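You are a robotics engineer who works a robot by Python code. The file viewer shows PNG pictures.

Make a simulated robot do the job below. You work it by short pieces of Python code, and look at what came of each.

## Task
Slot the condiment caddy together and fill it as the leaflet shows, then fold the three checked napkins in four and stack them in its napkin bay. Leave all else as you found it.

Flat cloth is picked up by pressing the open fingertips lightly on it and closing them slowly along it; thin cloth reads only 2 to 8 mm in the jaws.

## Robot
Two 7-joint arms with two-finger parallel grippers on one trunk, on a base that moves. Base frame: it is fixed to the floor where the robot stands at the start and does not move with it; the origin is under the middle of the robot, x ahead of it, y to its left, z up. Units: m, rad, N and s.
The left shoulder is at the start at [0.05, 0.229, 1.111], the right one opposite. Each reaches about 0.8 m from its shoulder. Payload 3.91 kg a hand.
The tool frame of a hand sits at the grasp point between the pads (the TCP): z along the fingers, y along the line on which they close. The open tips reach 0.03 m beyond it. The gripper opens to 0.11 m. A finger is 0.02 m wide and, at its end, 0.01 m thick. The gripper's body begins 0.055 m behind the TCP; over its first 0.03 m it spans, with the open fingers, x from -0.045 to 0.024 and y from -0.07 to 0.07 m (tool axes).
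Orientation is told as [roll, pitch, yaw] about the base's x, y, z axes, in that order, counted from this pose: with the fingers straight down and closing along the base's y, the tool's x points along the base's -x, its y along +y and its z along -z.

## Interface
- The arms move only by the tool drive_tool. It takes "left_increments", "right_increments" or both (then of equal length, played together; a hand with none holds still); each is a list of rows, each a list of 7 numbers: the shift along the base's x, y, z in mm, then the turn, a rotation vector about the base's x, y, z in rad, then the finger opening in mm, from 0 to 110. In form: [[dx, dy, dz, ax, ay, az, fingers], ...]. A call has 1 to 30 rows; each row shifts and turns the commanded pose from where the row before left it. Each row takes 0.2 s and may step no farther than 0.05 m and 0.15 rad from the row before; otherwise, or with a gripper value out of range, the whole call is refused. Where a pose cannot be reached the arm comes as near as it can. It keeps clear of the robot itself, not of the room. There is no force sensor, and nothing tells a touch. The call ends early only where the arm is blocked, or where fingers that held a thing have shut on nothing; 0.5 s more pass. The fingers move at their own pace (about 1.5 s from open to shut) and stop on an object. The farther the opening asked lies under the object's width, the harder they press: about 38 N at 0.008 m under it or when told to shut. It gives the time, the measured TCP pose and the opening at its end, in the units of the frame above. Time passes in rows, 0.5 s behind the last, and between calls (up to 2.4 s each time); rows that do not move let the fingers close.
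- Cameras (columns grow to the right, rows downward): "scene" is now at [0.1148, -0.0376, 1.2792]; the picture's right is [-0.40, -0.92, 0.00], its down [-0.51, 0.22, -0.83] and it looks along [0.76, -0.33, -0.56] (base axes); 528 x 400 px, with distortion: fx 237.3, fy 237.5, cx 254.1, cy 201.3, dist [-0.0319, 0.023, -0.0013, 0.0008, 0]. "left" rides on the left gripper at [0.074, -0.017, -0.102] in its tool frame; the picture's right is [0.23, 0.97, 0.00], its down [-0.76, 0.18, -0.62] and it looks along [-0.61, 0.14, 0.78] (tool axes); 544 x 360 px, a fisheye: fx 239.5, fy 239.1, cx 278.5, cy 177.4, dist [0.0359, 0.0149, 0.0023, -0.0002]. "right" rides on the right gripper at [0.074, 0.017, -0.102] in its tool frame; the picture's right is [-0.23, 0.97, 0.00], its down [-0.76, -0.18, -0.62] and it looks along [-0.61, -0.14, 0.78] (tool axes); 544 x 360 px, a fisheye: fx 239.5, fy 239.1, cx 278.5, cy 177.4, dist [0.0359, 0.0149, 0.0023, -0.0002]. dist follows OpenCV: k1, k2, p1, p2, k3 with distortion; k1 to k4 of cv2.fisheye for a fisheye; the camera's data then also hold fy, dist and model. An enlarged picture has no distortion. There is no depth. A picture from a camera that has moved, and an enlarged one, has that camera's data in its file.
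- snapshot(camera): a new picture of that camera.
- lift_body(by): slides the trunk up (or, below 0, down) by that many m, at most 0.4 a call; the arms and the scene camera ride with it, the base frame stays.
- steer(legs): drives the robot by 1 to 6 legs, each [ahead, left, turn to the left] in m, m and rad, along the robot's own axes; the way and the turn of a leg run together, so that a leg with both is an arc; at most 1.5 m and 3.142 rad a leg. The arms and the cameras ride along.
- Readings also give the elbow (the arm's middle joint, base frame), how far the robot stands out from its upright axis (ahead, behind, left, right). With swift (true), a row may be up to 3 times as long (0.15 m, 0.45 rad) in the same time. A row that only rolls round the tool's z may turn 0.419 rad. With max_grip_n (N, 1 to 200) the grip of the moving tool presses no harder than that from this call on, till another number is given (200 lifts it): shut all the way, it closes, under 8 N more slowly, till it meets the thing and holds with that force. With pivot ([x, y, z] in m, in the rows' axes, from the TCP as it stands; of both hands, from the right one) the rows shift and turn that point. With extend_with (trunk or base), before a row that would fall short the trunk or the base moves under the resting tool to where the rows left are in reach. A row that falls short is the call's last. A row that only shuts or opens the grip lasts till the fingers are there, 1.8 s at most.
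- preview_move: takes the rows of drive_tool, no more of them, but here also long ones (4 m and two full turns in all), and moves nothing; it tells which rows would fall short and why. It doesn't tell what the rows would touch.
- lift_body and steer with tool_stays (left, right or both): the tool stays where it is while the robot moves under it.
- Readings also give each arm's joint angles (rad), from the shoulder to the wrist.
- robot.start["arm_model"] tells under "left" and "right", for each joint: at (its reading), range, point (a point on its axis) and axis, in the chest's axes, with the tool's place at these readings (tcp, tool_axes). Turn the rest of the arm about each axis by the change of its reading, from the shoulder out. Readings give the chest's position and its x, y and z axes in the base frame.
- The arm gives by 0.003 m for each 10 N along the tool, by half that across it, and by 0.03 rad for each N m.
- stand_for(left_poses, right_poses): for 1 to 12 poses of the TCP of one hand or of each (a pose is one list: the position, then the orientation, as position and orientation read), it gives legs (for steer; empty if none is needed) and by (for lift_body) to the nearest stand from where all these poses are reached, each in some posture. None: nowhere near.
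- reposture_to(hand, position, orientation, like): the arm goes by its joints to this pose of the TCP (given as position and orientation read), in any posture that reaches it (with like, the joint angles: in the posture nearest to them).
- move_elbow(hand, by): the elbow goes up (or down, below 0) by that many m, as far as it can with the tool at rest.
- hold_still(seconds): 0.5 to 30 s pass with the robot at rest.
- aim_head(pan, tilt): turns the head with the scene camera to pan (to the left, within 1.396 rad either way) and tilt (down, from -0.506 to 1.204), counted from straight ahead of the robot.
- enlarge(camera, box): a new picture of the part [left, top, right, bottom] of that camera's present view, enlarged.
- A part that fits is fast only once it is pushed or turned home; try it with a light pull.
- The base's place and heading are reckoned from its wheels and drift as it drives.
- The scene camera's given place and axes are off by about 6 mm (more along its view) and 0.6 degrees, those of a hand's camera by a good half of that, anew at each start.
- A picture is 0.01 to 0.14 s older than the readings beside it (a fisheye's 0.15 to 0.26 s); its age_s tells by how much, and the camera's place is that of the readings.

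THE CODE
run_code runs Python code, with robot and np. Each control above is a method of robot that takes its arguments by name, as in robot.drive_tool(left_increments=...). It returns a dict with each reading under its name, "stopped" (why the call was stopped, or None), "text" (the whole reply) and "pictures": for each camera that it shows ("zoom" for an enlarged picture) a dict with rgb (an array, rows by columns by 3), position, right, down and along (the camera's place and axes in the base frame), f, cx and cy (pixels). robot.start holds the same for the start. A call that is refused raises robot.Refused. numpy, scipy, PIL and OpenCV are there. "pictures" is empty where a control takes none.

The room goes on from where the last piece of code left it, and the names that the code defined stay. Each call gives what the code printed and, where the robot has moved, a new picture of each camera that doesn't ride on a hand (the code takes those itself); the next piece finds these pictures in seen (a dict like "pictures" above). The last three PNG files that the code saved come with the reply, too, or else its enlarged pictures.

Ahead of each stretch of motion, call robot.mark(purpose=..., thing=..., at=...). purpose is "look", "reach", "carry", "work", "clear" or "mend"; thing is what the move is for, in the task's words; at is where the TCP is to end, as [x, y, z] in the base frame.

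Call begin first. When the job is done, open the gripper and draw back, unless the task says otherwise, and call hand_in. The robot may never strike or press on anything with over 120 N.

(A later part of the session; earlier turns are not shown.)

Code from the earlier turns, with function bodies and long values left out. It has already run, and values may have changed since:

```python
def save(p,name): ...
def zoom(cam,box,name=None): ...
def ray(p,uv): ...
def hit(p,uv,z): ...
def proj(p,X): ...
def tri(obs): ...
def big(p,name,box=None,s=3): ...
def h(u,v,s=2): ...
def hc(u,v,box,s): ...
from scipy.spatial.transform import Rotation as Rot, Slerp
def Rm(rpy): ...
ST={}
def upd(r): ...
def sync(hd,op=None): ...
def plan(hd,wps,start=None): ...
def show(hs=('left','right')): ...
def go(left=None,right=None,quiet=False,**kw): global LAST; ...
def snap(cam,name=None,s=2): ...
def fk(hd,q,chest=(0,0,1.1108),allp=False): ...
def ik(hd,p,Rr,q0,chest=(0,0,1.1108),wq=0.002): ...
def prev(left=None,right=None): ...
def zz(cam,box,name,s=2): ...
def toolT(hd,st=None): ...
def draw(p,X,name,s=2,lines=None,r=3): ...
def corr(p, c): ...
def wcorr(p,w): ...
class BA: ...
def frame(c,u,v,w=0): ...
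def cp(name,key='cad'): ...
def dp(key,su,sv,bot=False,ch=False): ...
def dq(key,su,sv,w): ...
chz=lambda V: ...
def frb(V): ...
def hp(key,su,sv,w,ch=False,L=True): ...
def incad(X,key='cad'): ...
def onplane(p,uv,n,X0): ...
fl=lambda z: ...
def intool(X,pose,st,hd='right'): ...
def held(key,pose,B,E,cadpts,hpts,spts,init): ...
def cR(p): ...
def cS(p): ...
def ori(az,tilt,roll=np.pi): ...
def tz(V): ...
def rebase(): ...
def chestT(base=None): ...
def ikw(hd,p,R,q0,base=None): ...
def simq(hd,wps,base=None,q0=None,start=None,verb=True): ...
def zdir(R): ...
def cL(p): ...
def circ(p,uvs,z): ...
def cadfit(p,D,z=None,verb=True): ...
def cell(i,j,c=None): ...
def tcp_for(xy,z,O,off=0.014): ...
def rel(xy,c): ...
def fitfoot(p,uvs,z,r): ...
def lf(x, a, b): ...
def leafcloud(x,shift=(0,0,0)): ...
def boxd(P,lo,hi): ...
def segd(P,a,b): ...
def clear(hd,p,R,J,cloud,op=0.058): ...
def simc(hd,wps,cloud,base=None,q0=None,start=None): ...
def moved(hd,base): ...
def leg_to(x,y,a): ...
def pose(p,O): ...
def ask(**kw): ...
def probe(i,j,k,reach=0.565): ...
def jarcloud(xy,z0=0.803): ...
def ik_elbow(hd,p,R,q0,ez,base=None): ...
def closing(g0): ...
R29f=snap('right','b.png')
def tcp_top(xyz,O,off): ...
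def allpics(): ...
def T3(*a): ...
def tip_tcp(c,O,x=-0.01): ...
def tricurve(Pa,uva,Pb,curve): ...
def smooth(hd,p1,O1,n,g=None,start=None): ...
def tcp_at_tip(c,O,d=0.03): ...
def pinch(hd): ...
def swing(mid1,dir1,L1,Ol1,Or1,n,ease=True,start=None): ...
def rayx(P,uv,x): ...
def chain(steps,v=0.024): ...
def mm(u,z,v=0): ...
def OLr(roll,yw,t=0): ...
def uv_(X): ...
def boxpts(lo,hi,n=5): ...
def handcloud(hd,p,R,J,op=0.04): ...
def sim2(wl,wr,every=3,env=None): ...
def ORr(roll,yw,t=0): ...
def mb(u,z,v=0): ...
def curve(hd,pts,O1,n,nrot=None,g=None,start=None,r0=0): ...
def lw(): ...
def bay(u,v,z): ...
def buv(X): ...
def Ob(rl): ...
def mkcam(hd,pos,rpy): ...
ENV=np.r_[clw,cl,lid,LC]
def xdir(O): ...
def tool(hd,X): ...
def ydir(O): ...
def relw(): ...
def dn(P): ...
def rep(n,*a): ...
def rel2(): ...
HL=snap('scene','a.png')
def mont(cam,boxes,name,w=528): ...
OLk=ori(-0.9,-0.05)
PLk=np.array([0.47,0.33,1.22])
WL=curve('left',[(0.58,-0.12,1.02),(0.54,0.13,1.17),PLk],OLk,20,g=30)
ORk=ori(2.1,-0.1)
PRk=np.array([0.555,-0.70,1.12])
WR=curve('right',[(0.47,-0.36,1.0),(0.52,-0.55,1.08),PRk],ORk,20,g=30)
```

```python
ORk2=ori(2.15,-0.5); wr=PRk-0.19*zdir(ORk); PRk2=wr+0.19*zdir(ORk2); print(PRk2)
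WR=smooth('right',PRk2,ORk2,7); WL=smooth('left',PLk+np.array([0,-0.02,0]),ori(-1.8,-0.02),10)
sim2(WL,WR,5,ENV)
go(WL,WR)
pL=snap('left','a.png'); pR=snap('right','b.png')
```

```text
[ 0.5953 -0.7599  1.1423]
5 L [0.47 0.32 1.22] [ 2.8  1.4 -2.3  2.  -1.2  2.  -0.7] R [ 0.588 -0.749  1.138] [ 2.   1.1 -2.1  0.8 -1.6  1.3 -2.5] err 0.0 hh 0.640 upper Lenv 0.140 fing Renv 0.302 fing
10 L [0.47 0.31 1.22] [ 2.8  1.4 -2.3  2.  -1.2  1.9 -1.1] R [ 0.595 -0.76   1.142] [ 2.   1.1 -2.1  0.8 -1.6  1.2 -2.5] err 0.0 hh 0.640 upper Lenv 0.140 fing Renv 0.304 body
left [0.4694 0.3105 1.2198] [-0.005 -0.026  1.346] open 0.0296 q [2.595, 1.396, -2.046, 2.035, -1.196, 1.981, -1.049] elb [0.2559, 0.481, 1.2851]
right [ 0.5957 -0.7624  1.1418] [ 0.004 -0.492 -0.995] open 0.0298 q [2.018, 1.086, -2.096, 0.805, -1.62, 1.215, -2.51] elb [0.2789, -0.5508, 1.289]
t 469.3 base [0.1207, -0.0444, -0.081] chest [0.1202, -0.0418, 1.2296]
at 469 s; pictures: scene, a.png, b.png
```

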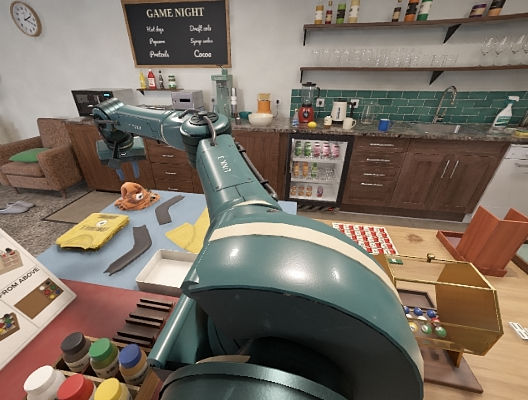

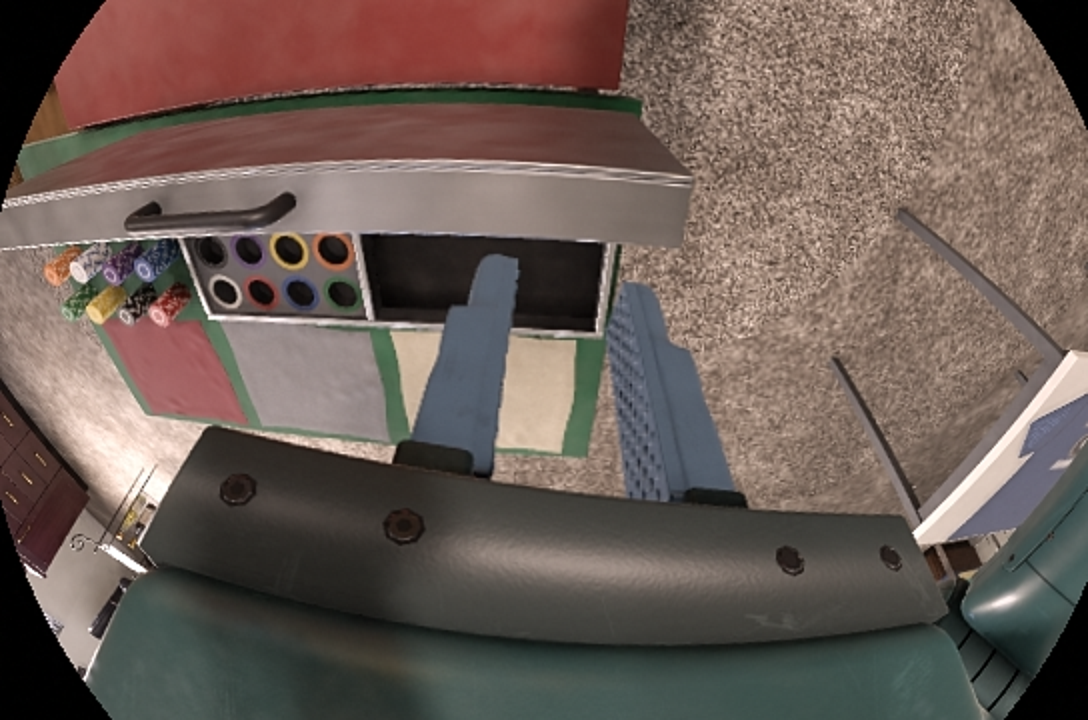

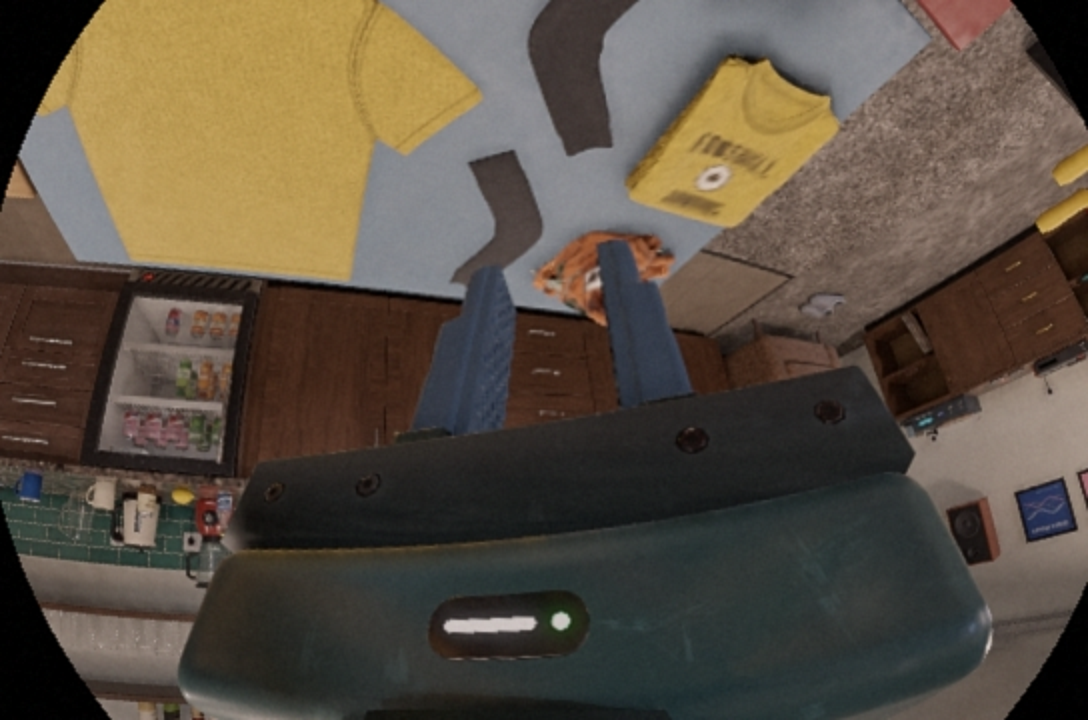

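```python
go(right=[dict(g=100,n=1)])
HRz=zz('right',[258,100,348,180],'a.png'); HSz=zz('scene',[105,170,170,220],'b.png'); HRf=snap('right')
```

```text
right [ 0.5958 -0.7622  1.1419] [ 0.002 -0.492 -0.995] open 0.1 q [2.018, 1.086, -2.096, 0.805, -1.62, 1.215, -2.51] elb [0.2789, -0.5508, 1.289]
t 470.5 base [0.1207, -0.0444, -0.081] chest [0.1202, -0.0416, 1.2296]
at 471 s; pictures: scene, a.png, b.png
```

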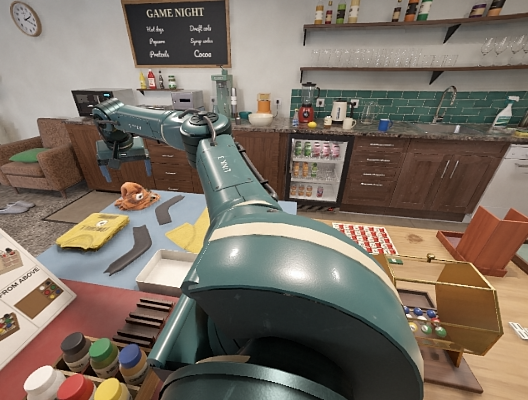

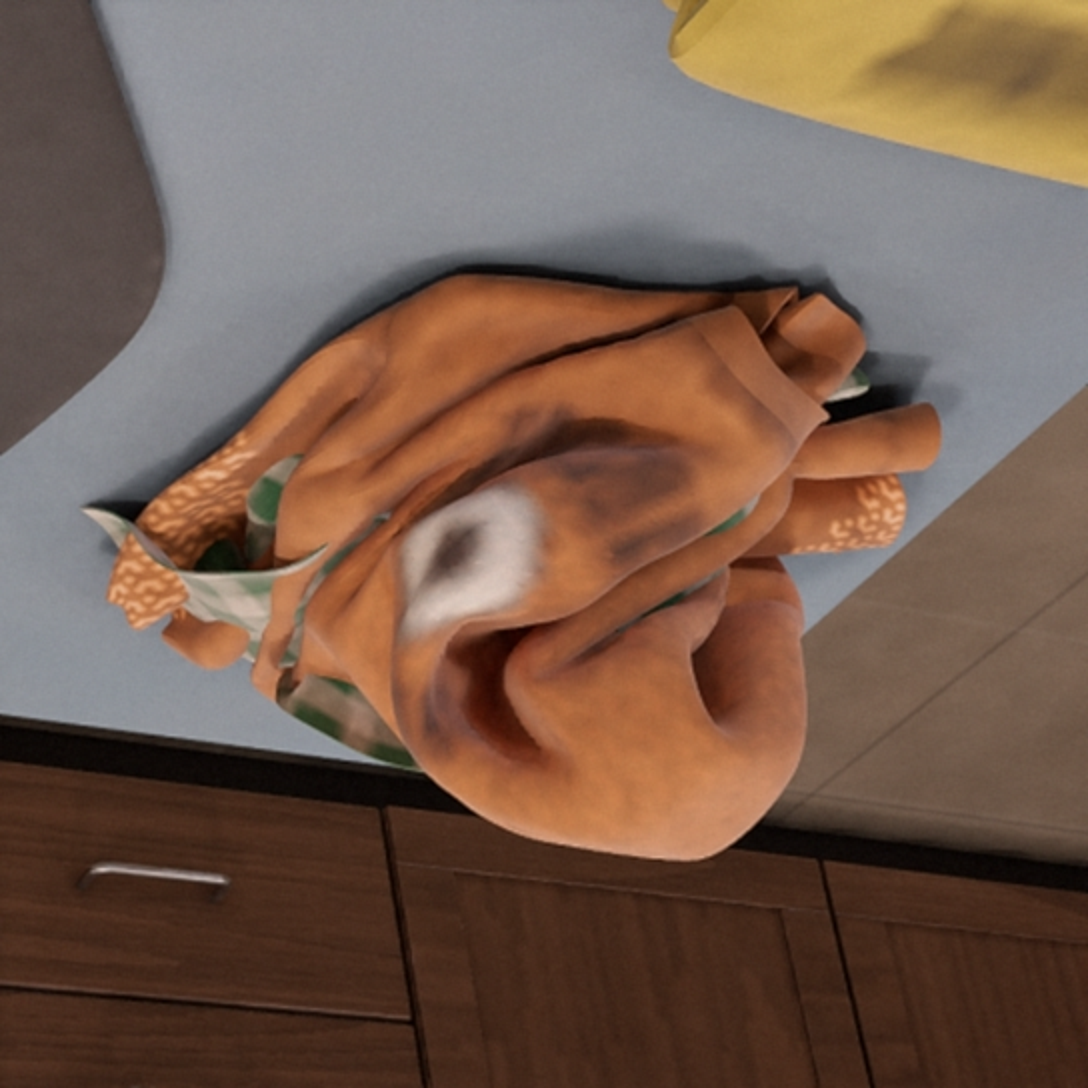

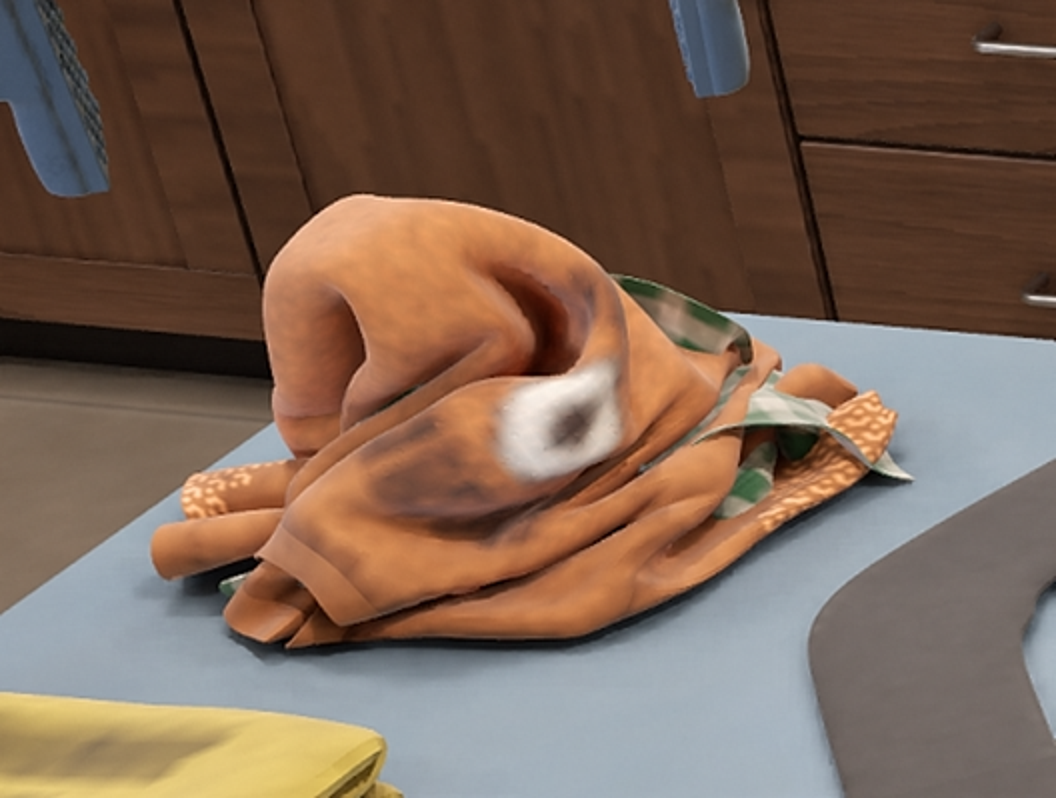

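```python
S_,R_=cS(HSz),cR(HRz)
for n,s,r in [('corner',(914,480),(82,510)),('cuff tip',(898,412),(110,598)),('strip end',(695,441),(327,546)),('far bit',(220,588),(868,385)),('sleeve',(155,555),(938,435)),('back edge end',(748,362),(277,700)),('hem',(290,648),(797,288)),('hem2',(255,555),(828,415)),('flower',(570,427),(455,548))]:
    print(n,*T3((S_,s),(R_,r)))
HS=snap('scene','a.png'); big(HRf,'b.png',None,2)
```

```text
corner [ 0.7861 -1.2527  0.7619] [0.0058, 0.0058]
cuff tip [ 0.7991 -1.2729  0.777 ] [0.0049, 0.0049]
strip end [ 0.8379 -1.2104  0.7954] [0.0044, 0.0044]
far bit [ 0.9943 -1.1689  0.7493] [0.0044, 0.0044]
sleeve [ 1.0267 -1.1829  0.7518] [0.004, 0.004]
back edge end [ 0.8577 -1.2888  0.7902] [0.0093, 0.0093]
hem [ 0.9519 -1.1388  0.7466] [0.004, 0.004]
hem2 [ 0.9726 -1.1624  0.7675] [0.0043, 0.0043]
flower [ 0.851  -1.1661  0.8231] [0.0043, 0.0043]
at 471 s; pictures: a.png, b.png
```

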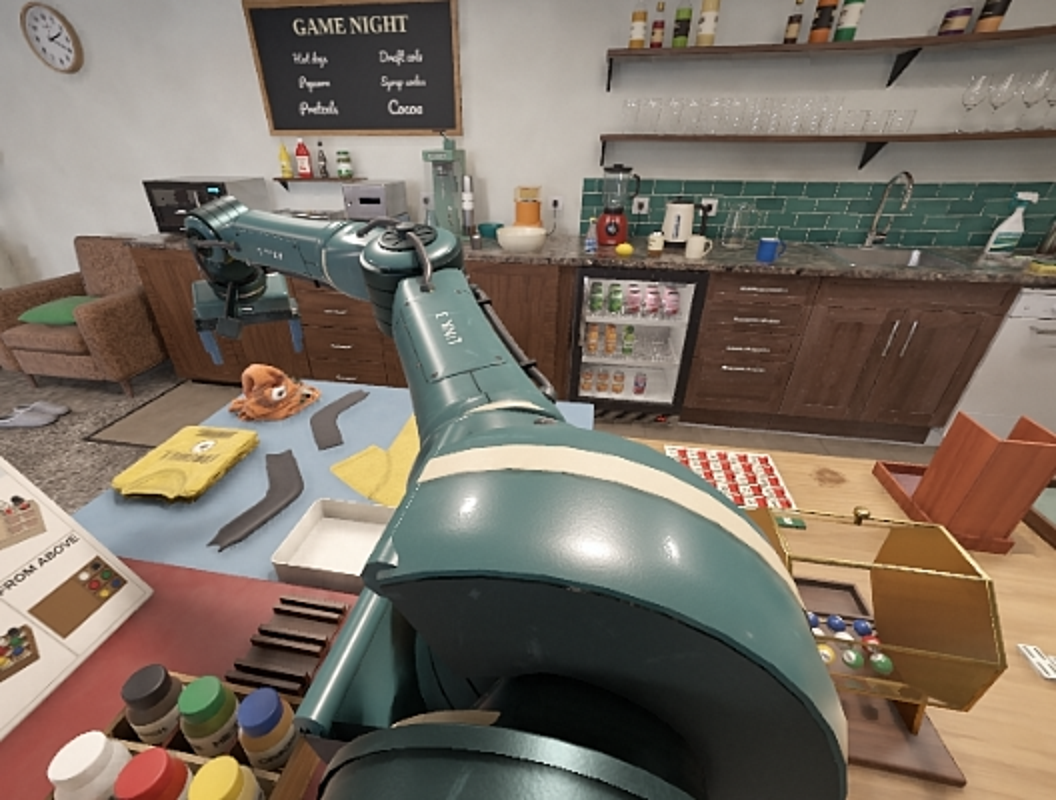

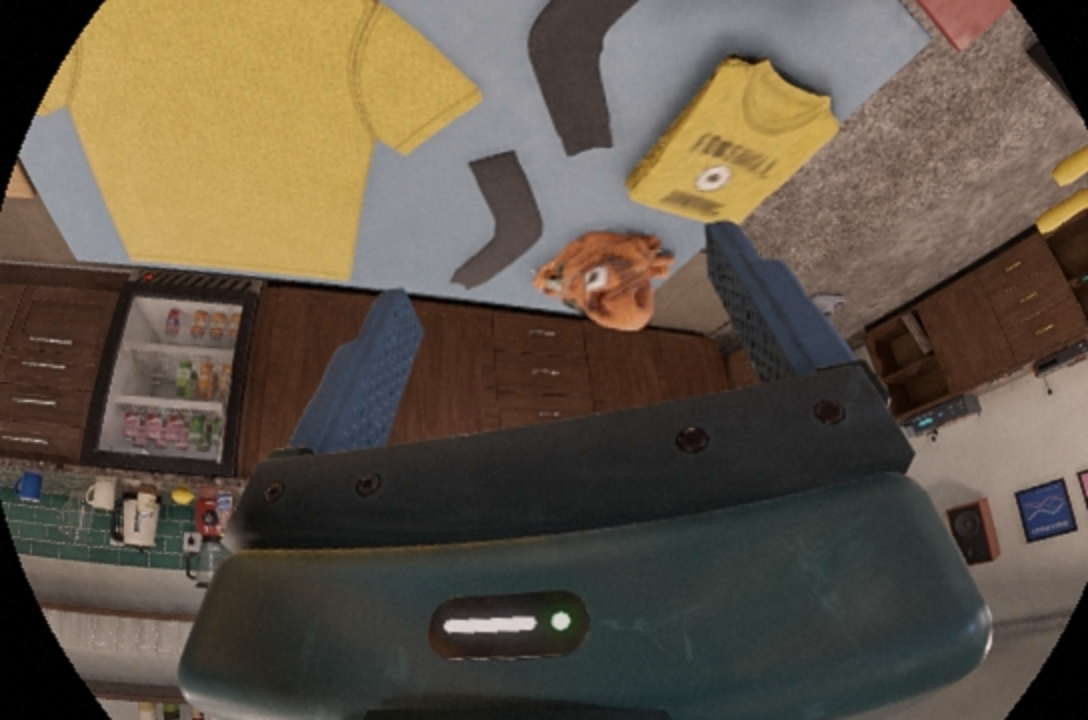

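```python
import cv2
def ortho(p,z,x0=-3,x1=4,y0=-3.2,y1=2.8,res=0.008,maxd=5):
    xs=np.arange(x1,x0,-res); ys=np.arange(y1,y0,-res); Xg,Yg=np.meshgrid(xs,ys,indexing='ij'); P=np.c_[Xg.ravel(),Yg.ravel(),np.full(Xg.size,z)]
    d=P-np.array(p['position']); n=np.linalg.norm(d,axis=1); c=d@np.array(p['along'])/n
    ok=(c>(0.33 if p.get('model')=='fisheye' else 0.55))&(n<maxd); uv=np.full((len(P),2),-10.); uv[ok]=proj(p,P[ok])
    return cv2.remap(p['rgb'],uv[:,0].reshape(Xg.shape).astype(np.float32),uv[:,1].reshape(Xg.shape).astype(np.float32),cv2.INTER_LINEAR)
for n,p,pts,z in [('blue table',cR(HRf),[(929,40),(77,262),(580,315),(715,238)],0.74),('blue table S',cS(HS),[(594,403),(75,515),(400,386),(245,390)],0.74),
   ('bingo top',cS(HS),[(640,440),(1055,480)],0.75),('counter foot',cS(HS),[(190,380),(690,420),(925,442)],0.0),('mat',cS(HS),[(83,438)],0.0),('slippers',cS(HS),[(70,412),(0,425)],0.0),('armchair',cS(HS),[(130,395),(35,385)],0.0),
   ('white leg',cL(pL),[(902,213),(835,358),(1022,374)],0.0),('white top',cL(pL),[(1075,352),(915,535)],0.74),('white HL',cS(HL),[(117,423),(45,427)],0.74),('white leg HL',cS(HL),[(180,640)],0),('green',cL(pL),[(641,98),(585,456),(146,415)],0.78),('pool legs',cS(HL),[(387,415),(670,390)],0),('trolley',cS(HL),[(785,390),(830,402)],0),('pinball',cS(HL),[(80,422)],0),
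   ('foos',cR(R29f),[(600,172),(335,170)],0.0)]:
    print(n,[hit(p,h(*q),z).round(2).tolist() for q in pts])
```

```text
blue table [[1.09, -0.68, 0.74], [-0.01, -1.37, 0.74], [0.95, -1.42, 0.74], [1.07, -1.12, 0.74]]
blue table S [[0.03, -1.35, 0.74], [1.1, -0.77, 0.74], [0.61, -1.39, 0.74], [1.07, -1.32, 0.74]]
bingo top [[-0.07, -1.15, 0.75], [-0.94, -1.08, 0.75]]
counter foot [[2.56, -2.74, 0.0], [-0.64, -2.56, 0.0], [-1.84, -2.45, 0.0]]
mat [[2.65, -2.02, 0.0]]
slippers [[2.97, -2.27, 0.0], [3.22, -2.09, 0.0]]
armchair [[2.79, -2.5, 0.0], [3.51, -2.56, 0.0]]
white leg [[-0.64, 0.7, 0.0], [-0.59, 1.32, 0.0], [-1.82, 1.43, 0.0]]
white top [[-0.68, 0.69, 0.74], [-0.62, 1.42, 0.74]]
white HL [[-0.62, 1.52, 0.74], [-0.81, 1.55, 0.74]]
white leg HL [[-0.61, 1.36, 0.0]]
green [[0.39, 0.32, 0.78], [0.43, 0.9, 0.78], [1.37, 0.84, 0.78]]
pool legs [[0.13, 2.85, 0.0], [2.09, 2.72, 0.0]]
trolley [[2.89, 2.51, 0.0], [3.04, 2.27, 0.0]]
pinball [[-1.74, 3.24, 0.0]]
foos [[1.54, -0.35, 0.0], [1.58, 0.44, 0.0]]
at 471 s; pictures: none, as the robot has not moved
```

```python
pR=HRf
lk=cL(mkcam('left',(0.4692,0.3315,1.2196),(-0.003,-0.049,2.248)))
print([hit(lk,h(*q),0).round(2).tolist() for q in [(893,370),(955,128),(537,427),(890,505),(975,345)]])
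c,a=chestT(None); print(c,a)
def body(p): c,a=chestT(None); return np.array([c[0],c[1],0])+Rot.from_euler('z',a).apply(p)
hd0=ST['robot x, y, heading'][2]
TL=body([0.36,0.27,1.14]); TR=body([0.36,-0.27,1.14]); OTL=ori(-np.pi/2+hd0,0.15); OTR=ori(np.pi/2+hd0,0.15); print(TL,TR)
WL=smooth('left',TL,OTL,14,30); WR=smooth('right',TR,OTR,18,30)
sim2(WL,WR,6,ENV)
q,e,J=ikw('left',TL,OTL,np.array(ST['left_joint angles'])); print(J[3],J[5])
q,e,J=ikw('right',TR,OTR,np.array(ST['right_joint angles'])); print(J[3],J[5])
```

```text
[[-1.28, -0.07, 0.0], [-0.37, -0.55, 0.0], [-0.59, 1.33, 0.0], [-2.6, 0.14, 0.0], [-1.43, -0.49, 0.0]]
[ 0.1202 -0.0416  1.2296] -0.081
[0.5009 0.1984 1.14  ] [ 0.4572 -0.3398  1.14  ]
6 L [0.482 0.267 1.189] [ 2.5  1.3 -2.1  2.1 -1.2  1.8 -0.9] R [ 0.561 -0.655  1.142] [ 2.2  1.2 -2.1  1.3 -1.7  1.5 -2. ] err 0.0 hh 0.640 upper Lenv 0.112 fing Renv 0.292 fing
12 L [0.499 0.204 1.144] [ 2.4  1.2 -2.1  2.1 -1.1  1.5 -0.7] R [ 0.492 -0.445  1.141] [ 2.3  1.3 -2.   1.9 -1.4  1.7 -1.1] err 0.0 hh 0.433 cam Lenv 0.104 fing Renv 0.204 fing
18 L [0.501 0.198 1.14 ] [ 2.4  1.2 -2.1  2.1 -1.1  1.5 -0.7] R [ 0.457 -0.34   1.14 ] [ 2.3  1.2 -2.   2.1 -1.2  1.5 -0.7] err 0.0 hh 0.347 cam Lenv 0.114 fing Renv 0.203 fing
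[0.3101 0.4565 1.3114] [0.5033 0.2267 1.3279]
[ 0.2272 -0.5638  1.3117] [ 0.4549 -0.3681  1.3279]
at 471 s; pictures: none, as the robot has not moved
```

```python
HOME=list(ST['robot x, y, heading']); print(HOME)
robot.mark(purpose='reach',thing='green checked napkin',at=[0.79,-1.26,0.78])
go(WL,WR)
upd(robot.aim_head(pan=0.0,tilt=0.62))
leg=leg_to(-0.10,0.18,1.57); print(leg)
r=robot.steer(legs=[leg]); upd(r); rebase(); print(r['stopped'],ST['stands out']); show()
D1_=snap('scene','a.png'); pL=snap('left','b.png'); pR=snap('right','c.png')
```

```text
[0.1207, -0.0444, -0.081]
left [0.4993 0.1995 1.1392] [0.001 0.145 1.492] open 0.0296 q [2.332, 1.203, -2.089, 2.124, -1.154, 1.503, -0.714] elb [0.3089, 0.4568, 1.3091]
right [ 0.4574 -0.3417  1.1394] [ 0.004  0.15  -1.655] open 0.0298 q [2.276, 1.223, -2.021, 2.124, -1.169, 1.524, -0.709] elb [0.228, -0.5659, 1.3009]
t 474.5 base [0.1207, -0.0444, -0.081] chest [0.1201, -0.0416, 1.2278]
[-0.011518693164265069, 0.35336499042800595, 1.651]
None [0.41, 0.3, 0.58, 0.58]
left [-0.3759  0.5191  1.1392] [ 0.002  0.145 -3.108] open 0.0296 q [2.332, 1.203, -2.089, 2.124, -1.154, 1.501, -0.714] elb [-0.6111, 0.301, 1.309]
right [0.1666 0.5384 1.1393] [0.003 0.152 0.03 ] open 0.0298 q [2.276, 1.223, -2.021, 2.122, -1.169, 1.524, -0.709] elb [0.4149, 0.336, 1.3]
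t 481.0 base [-0.0928, 0.1675, 1.606] chest [-0.0935, 0.1695, 1.2279]
at 481 s; pictures: scene, a.png, b.png, c.png
```

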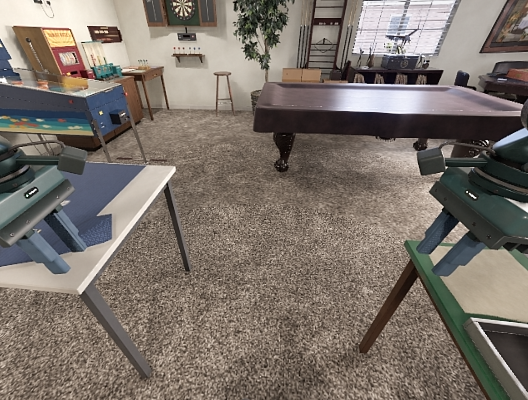

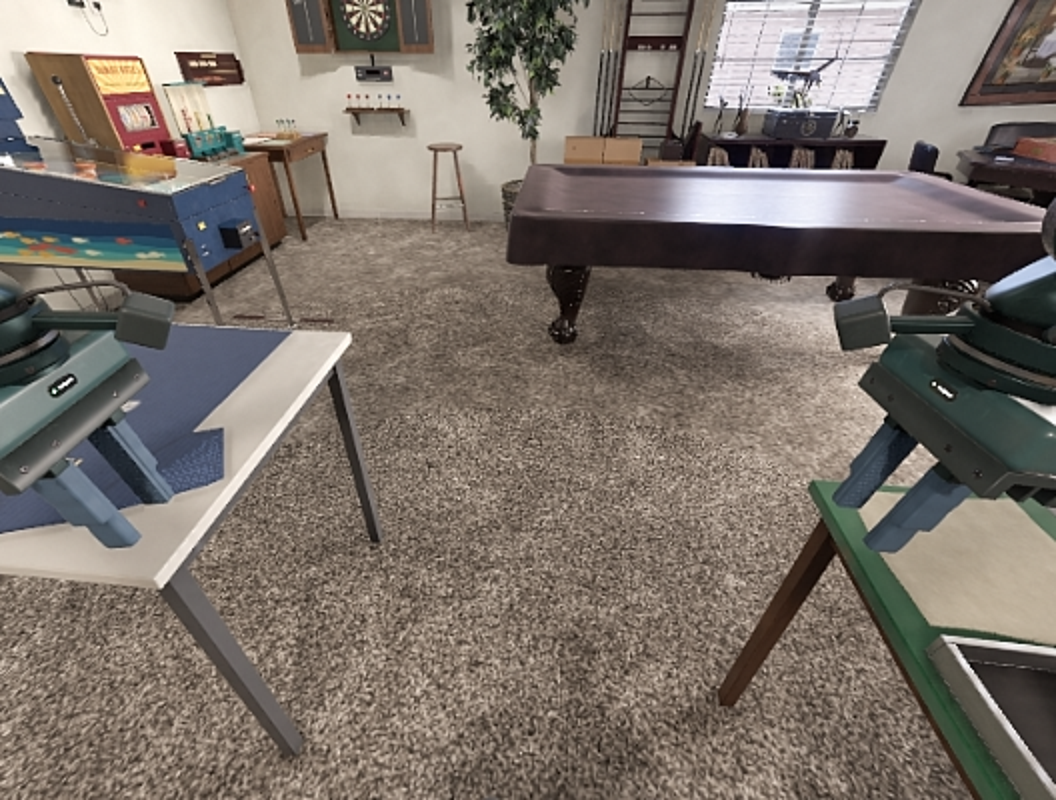

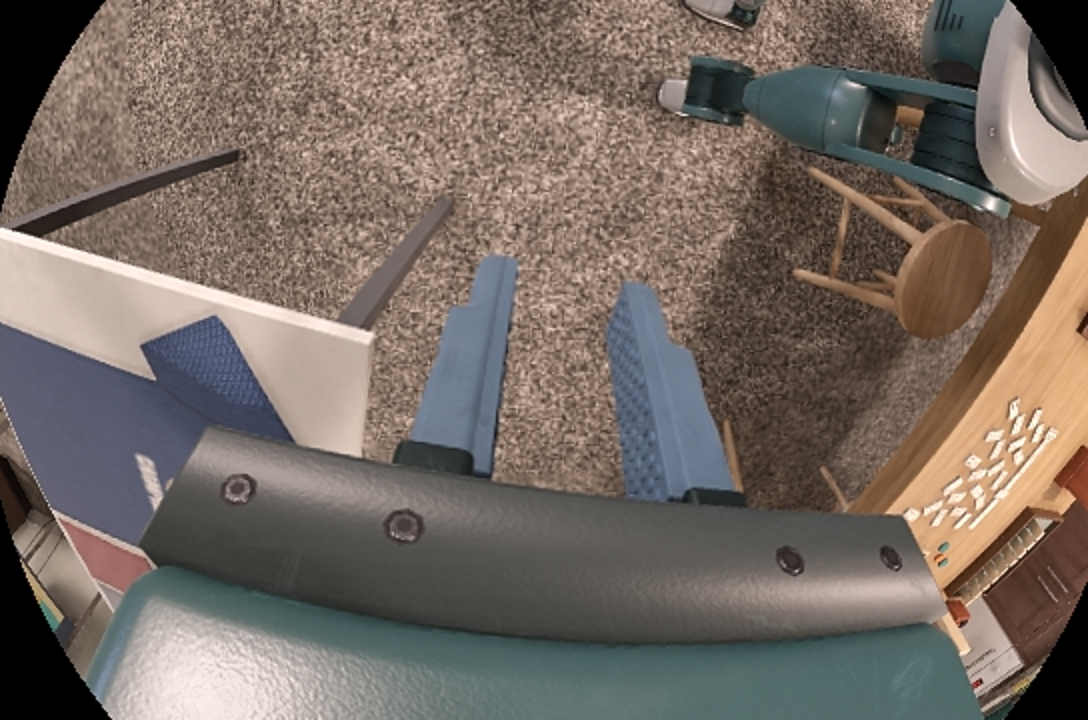

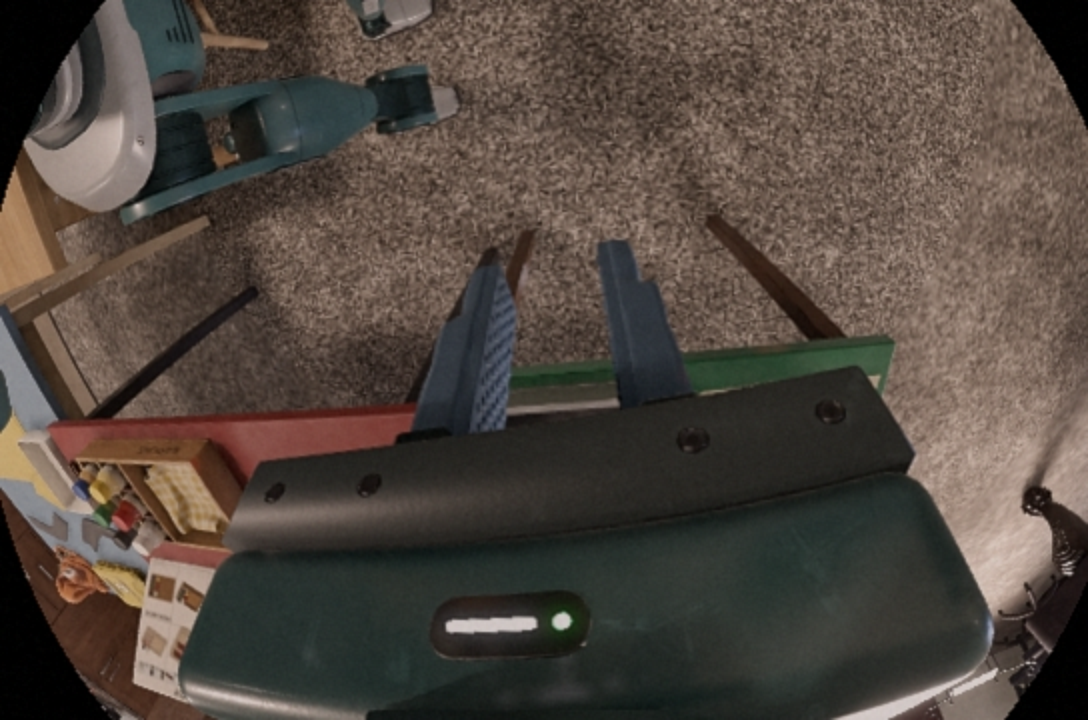

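```python
def legs_through(P):
    b=list(ST['robot x, y, heading']); out=[]
    for x,y,a in P:
        d=np.array([x-b[0],y-b[1]]); da=a-b[2]; m=b[2]+da/2; k=1 if abs(da)<1e-6 else (da/2)/np.sin(da/2)
        out.append([float(k*(np.cos(m)*d[0]+np.sin(m)*d[1])),float(k*(-np.sin(m)*d[0]+np.cos(m)*d[1])),float(da)]); b=[x,y,a]
    return out
def drive(P):
    L=legs_through(P); print(np.round(L,2).tolist()); r=robot.steer(legs=L); upd(r); rebase(); print('stopped:',r['stopped'],ST['robot x, y, heading'],ST['clock']); return r
S_=cS(D1_); print([hit(S_,h(*q),0).round(2).tolist() for q in [(290,750),(375,542),(727,703),(562,342)]],hit(S_,h(510,262),0.62),hit(S_,h(812,483),0.78))
drive([(-0.09,1.05,1.57),(0.55,1.65,0.0),(1.8,1.65,0.0)])
D2_=snap('scene','a.png'); pR=snap('right','c.png')
```

```text
[[-0.65, 0.71, 0.0], [-0.6, 1.35, 0.0], [0.47, 0.86, 0.0], [0.15, 2.84, 0.0]] [-0.1564  2.4591  0.62  ] [0.425  0.9039 0.78  ]
[[0.88, -0.02, -0.04], [0.97, -0.03, -1.57], [1.25, 0.0, 0.0]]
stopped: None [1.7389, 1.5661, -0.016] 495.9
at 496 s; pictures: scene, a.png, c.png
```

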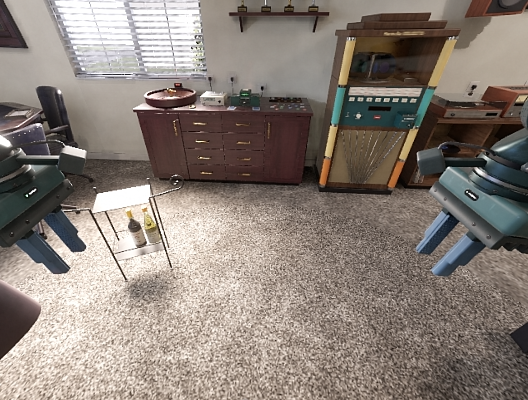

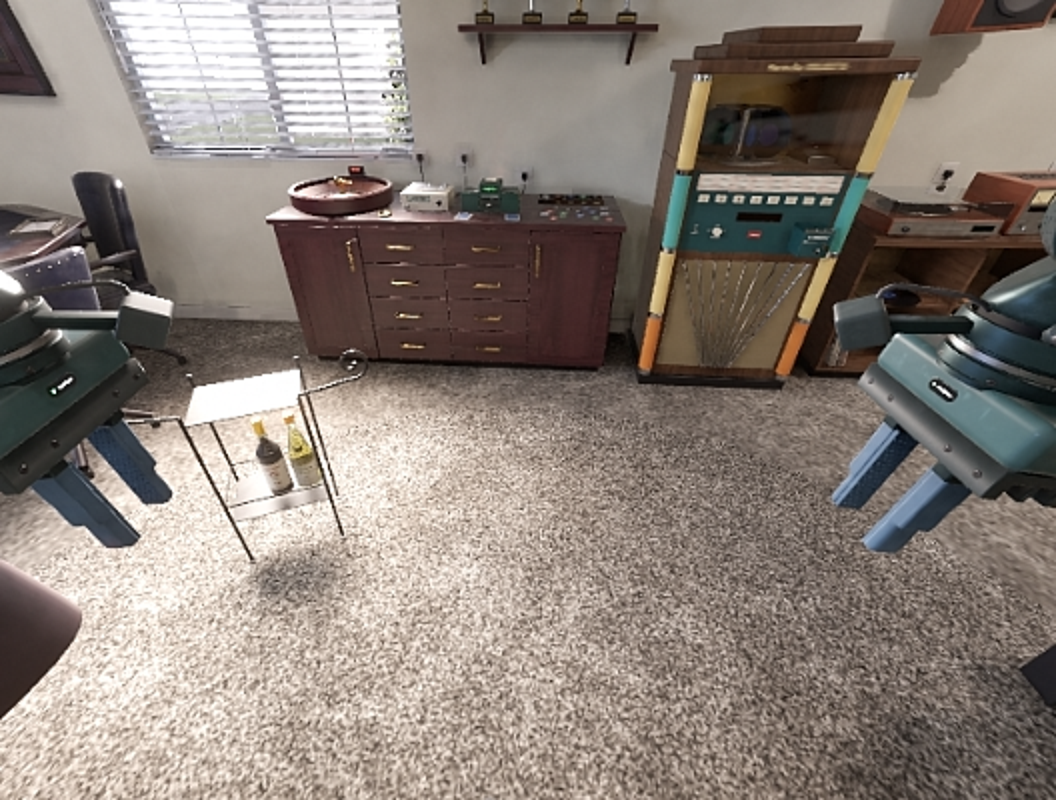

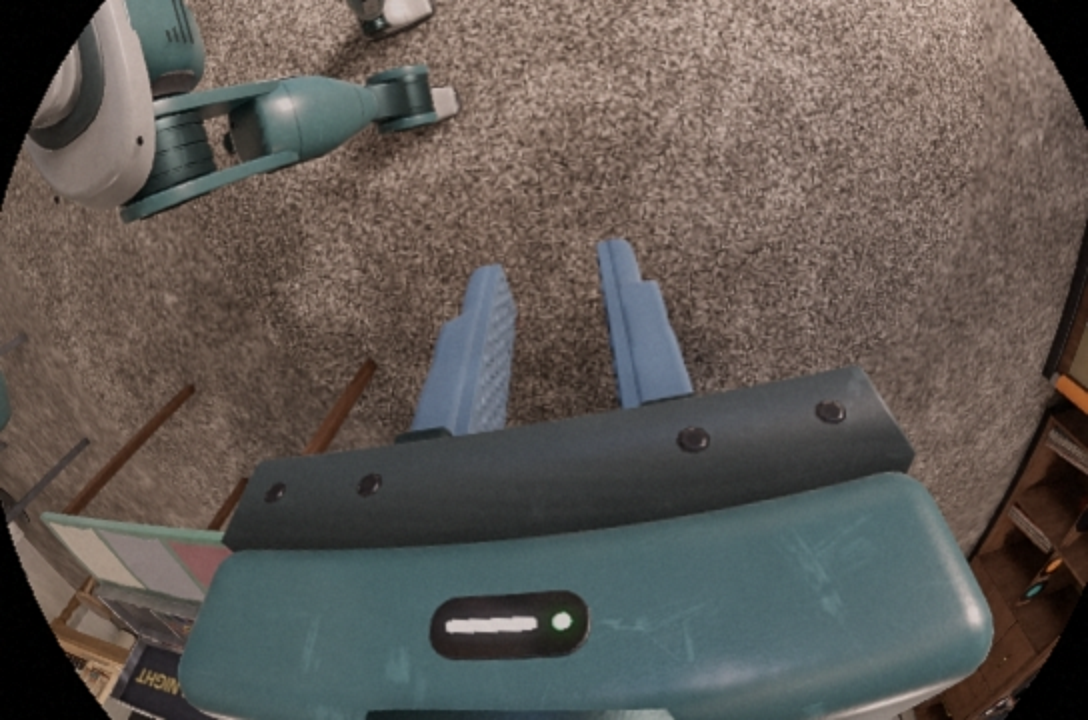

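```python
S_=cS(D2_); print([hit(S_,h(*q),0).round(2).tolist() for q in [(640,382),(780,388),(810,375),(252,558),(342,535),(1050,705),(598,368)]])
print([hit(cR(pR),h(*q),0).round(2).tolist() for q in [(191,387),(372,364),(1048,374),(1050,415),(970,555)]])
upd(robot.aim_head(pan=-0.5,tilt=0.62)); D3_=snap('scene','a.png')
```

```text
[[3.94, 0.82, 0.0], [3.87, 0.1, 0.0], [3.99, -0.13, 0.0], [2.88, 2.42, 0.0], [2.97, 2.13, 0.0], [2.39, 0.12, -0.0], [4.09, 1.02, 0.0]]
[[0.41, 0.82, 0.0], [1.29, 0.74, 0.0], [3.91, 0.08, 0.0], [4.04, -0.18, 0.0], [3.91, -1.21, 0.0]]
at 497 s; pictures: scene, a.png
```

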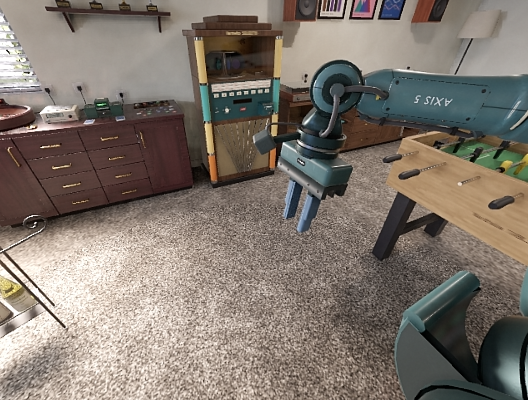

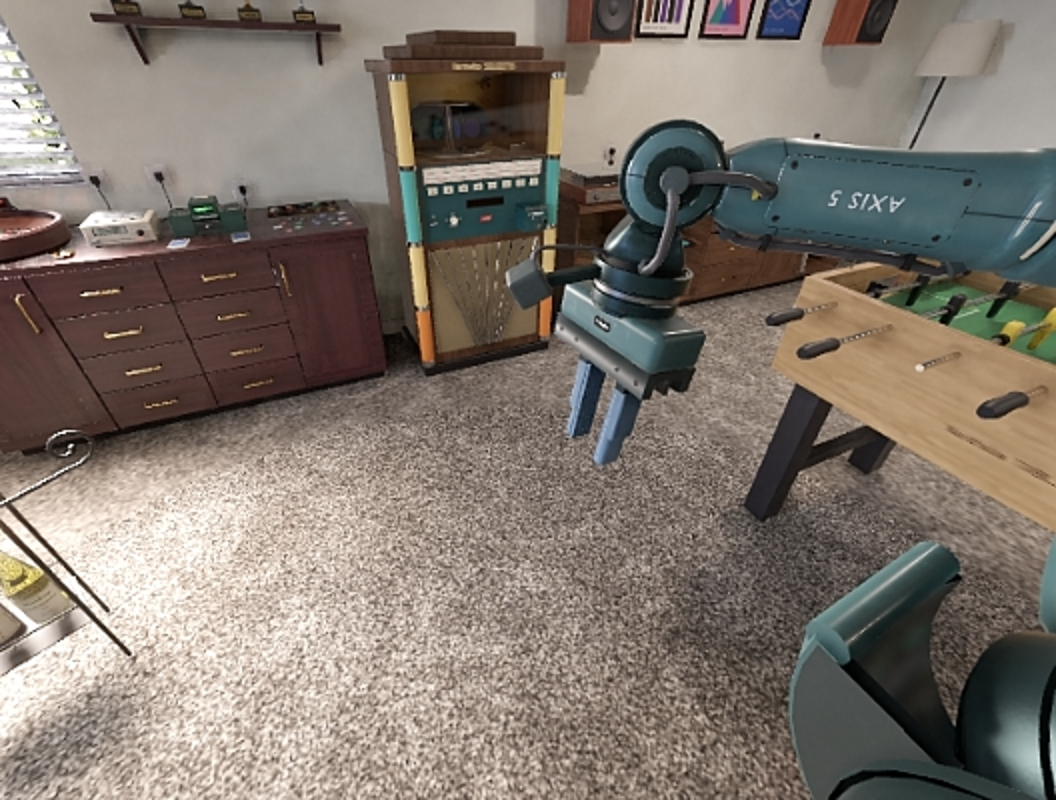

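```python
S_=cS(D3_)
print('legs',[hit(S_,h(*q),0).round(2).tolist() for q in [(745,507),(762,521),(865,474),(848,462)]])
print('top',[hit(S_,h(805,277),z).round(2).tolist() for z in (0.85,0.9,0.95)],'low corner',[hit(S_,h(772,365),z).round(2).tolist() for z in (0.55,0.6)])
print('handles',[hit(S_,h(*q),0.82).round(2).tolist() for q in [(768,321),(798,352),(978,413)]])
print('juke',[hit(S_,h(*q),0).round(2).tolist() for q in [(425,376),(548,349),(680,306),(800,280)]])
print('trolley',[hit(S_,h(*q),0).round(2).tolist() for q in [(131,655),(107,610)]],hit(S_,h(92,440),0.65).round(2))
```

```text
legs [[2.47, 0.12, 0.0], [2.39, 0.12, 0.0], [2.34, -0.47, 0.0], [2.41, -0.48, 0.0]]
top [[2.61, 0.04, 0.85], [2.54, 0.18, 0.9], [2.47, 0.31, 0.95]] low corner [[2.6, 0.06, 0.55], [2.55, 0.15, 0.6]]
handles [[2.51, 0.34, 0.82], [2.36, 0.42, 0.82], [2.04, 0.34, 0.82]]
juke [[3.94, 0.84, 0.0], [3.86, 0.1, 0.0], [3.91, -1.03, 0.0], [3.8, -2.22, 0.0]]
trolley [[2.97, 2.13, 0.0], [3.17, 2.2, 0.0]] [3.09 1.96 0.65]
at 497 s; pictures: none, as the robot has not moved
```

```python
upd(robot.aim_head(pan=-0.1,tilt=0.62))
drive([(2.45,1.48,-0.1),(3.08,0.80,-1.6),(3.04,-0.45,-1.6)])
D4_=snap('scene','a.png'); pR=snap('right','c.png'); pL=snap('left','b.png')
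```

```text
[[0.72, -0.04, -0.08], [1.02, 0.03, -1.5], [1.25, -0.0, 0.0]]
stopped: None [2.9848, -0.4413, -1.647] 513.4
at 513 s; pictures: scene, a.png, c.png, b.png
```

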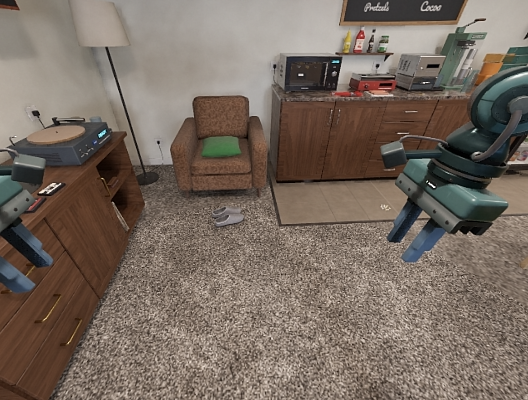

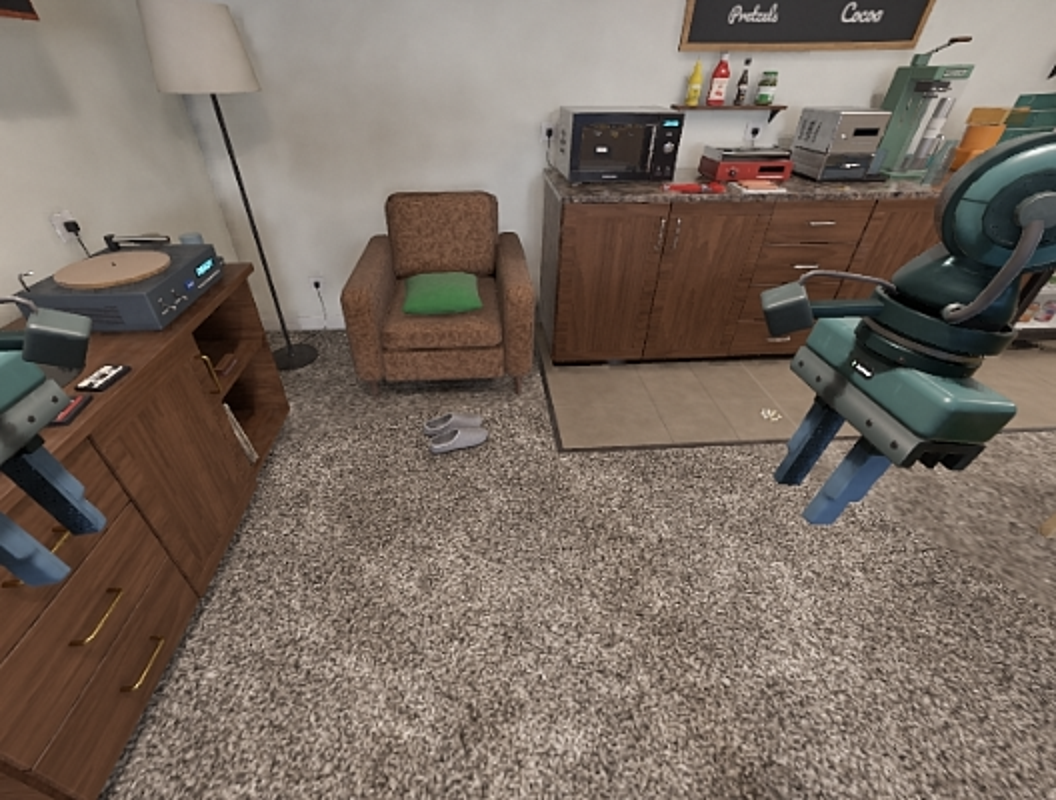

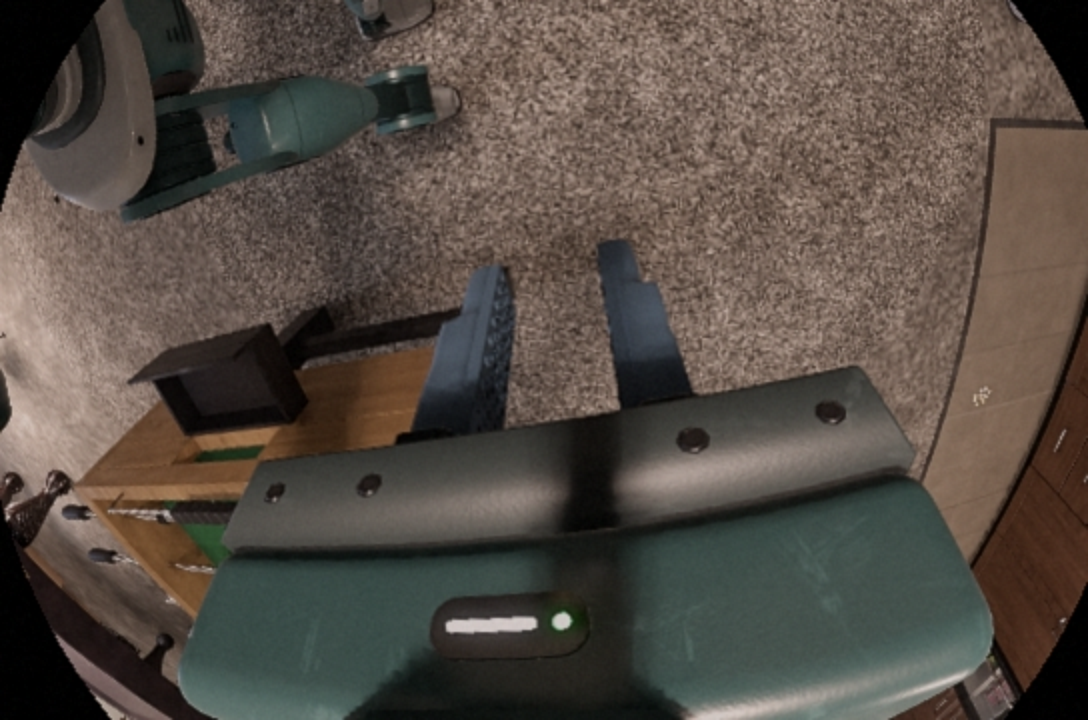

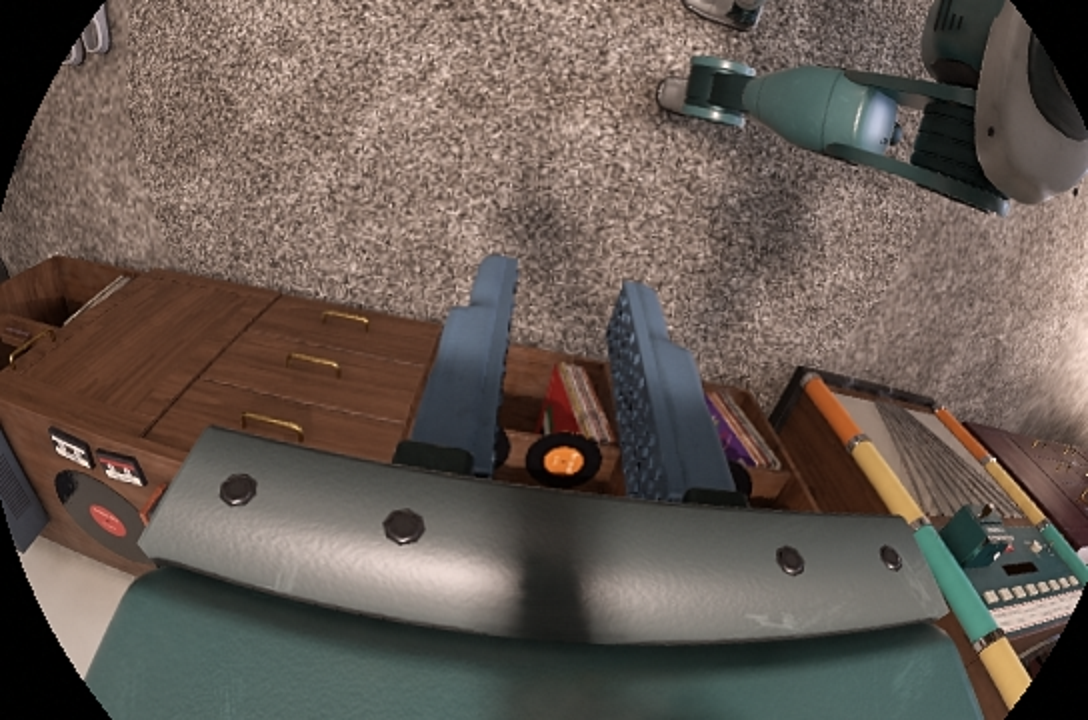

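```python
S_=cS(D4_)
cur=np.array([hit(S_,h(*q),0)[:2] for q in [(558,451),(770,415),(553,364)]]); old=np.array([[2.65,-2.02],[1.59,-2.07],[2.56,-2.74]]); print(cur.round(2))
def rig(old,cur):
    a=old-old.mean(0); b=cur-cur.mean(0); th=np.arctan2((a[:,0]*b[:,1]-a[:,1]*b[:,0]).sum(),(a*b).sum()); R=np.array([[np.cos(th),-np.sin(th)],[np.sin(th),np.cos(th)]]); t=cur.mean(0)-R@old.mean(0); return th,R,t
th,R2_,t2=rig(old,cur); print(th,t2,(old@R2_.T+t2-cur).round(3))
print('heap',R2_@[0.9,-1.22]+t2,'corner',R2_@[0.79,-1.26]+t2,'table corner',R2_@[1.06,-1.42]+t2)
print('foos',hit(cR(pR),h(325,307),0).round(2),hit(cR(pR),h(130,382),0.6).round(2),hit(cR(pR),h(75,487),0.9).round(2),'blue leg',hit(S_,h(1045,535),0).round(2))
```

```text
[[ 2.47 -2.05]
 [ 1.4  -2.12]
 [ 2.31 -2.76]]
-0.011747344107298597 [-0.1776 -0.0082] [[-0.025 -0.008]
 [-0.011  0.025]
 [ 0.036 -0.017]]
heap [ 0.708  -1.2387] corner [ 0.5976 -1.2774] table corner [ 0.8657 -1.4405]
foos [2.42 0.11 0.  ] [2.58 0.29 0.6 ] [2.52 0.18 0.9 ] blue leg [ 0.87 -1.31  0.  ]
at 513 s; pictures: none, as the robot has not moved
```

```python
drive([(2.95,-0.80,-1.65),(2.25,-1.45,-3.14),(1.42,-1.45,-3.14)])
upd(robot.aim_head(pan=-0.1,tilt=0.8))
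D5_=snap('scene','a.png')
```

```text
[[0.36, -0.01, -0.0], [1.05, 0.0, -1.49], [0.83, -0.0, 0.0]]
stopped: None [1.4496, -1.4336, -3.139] 524.8
at 526 s; pictures: scene, a.png
```

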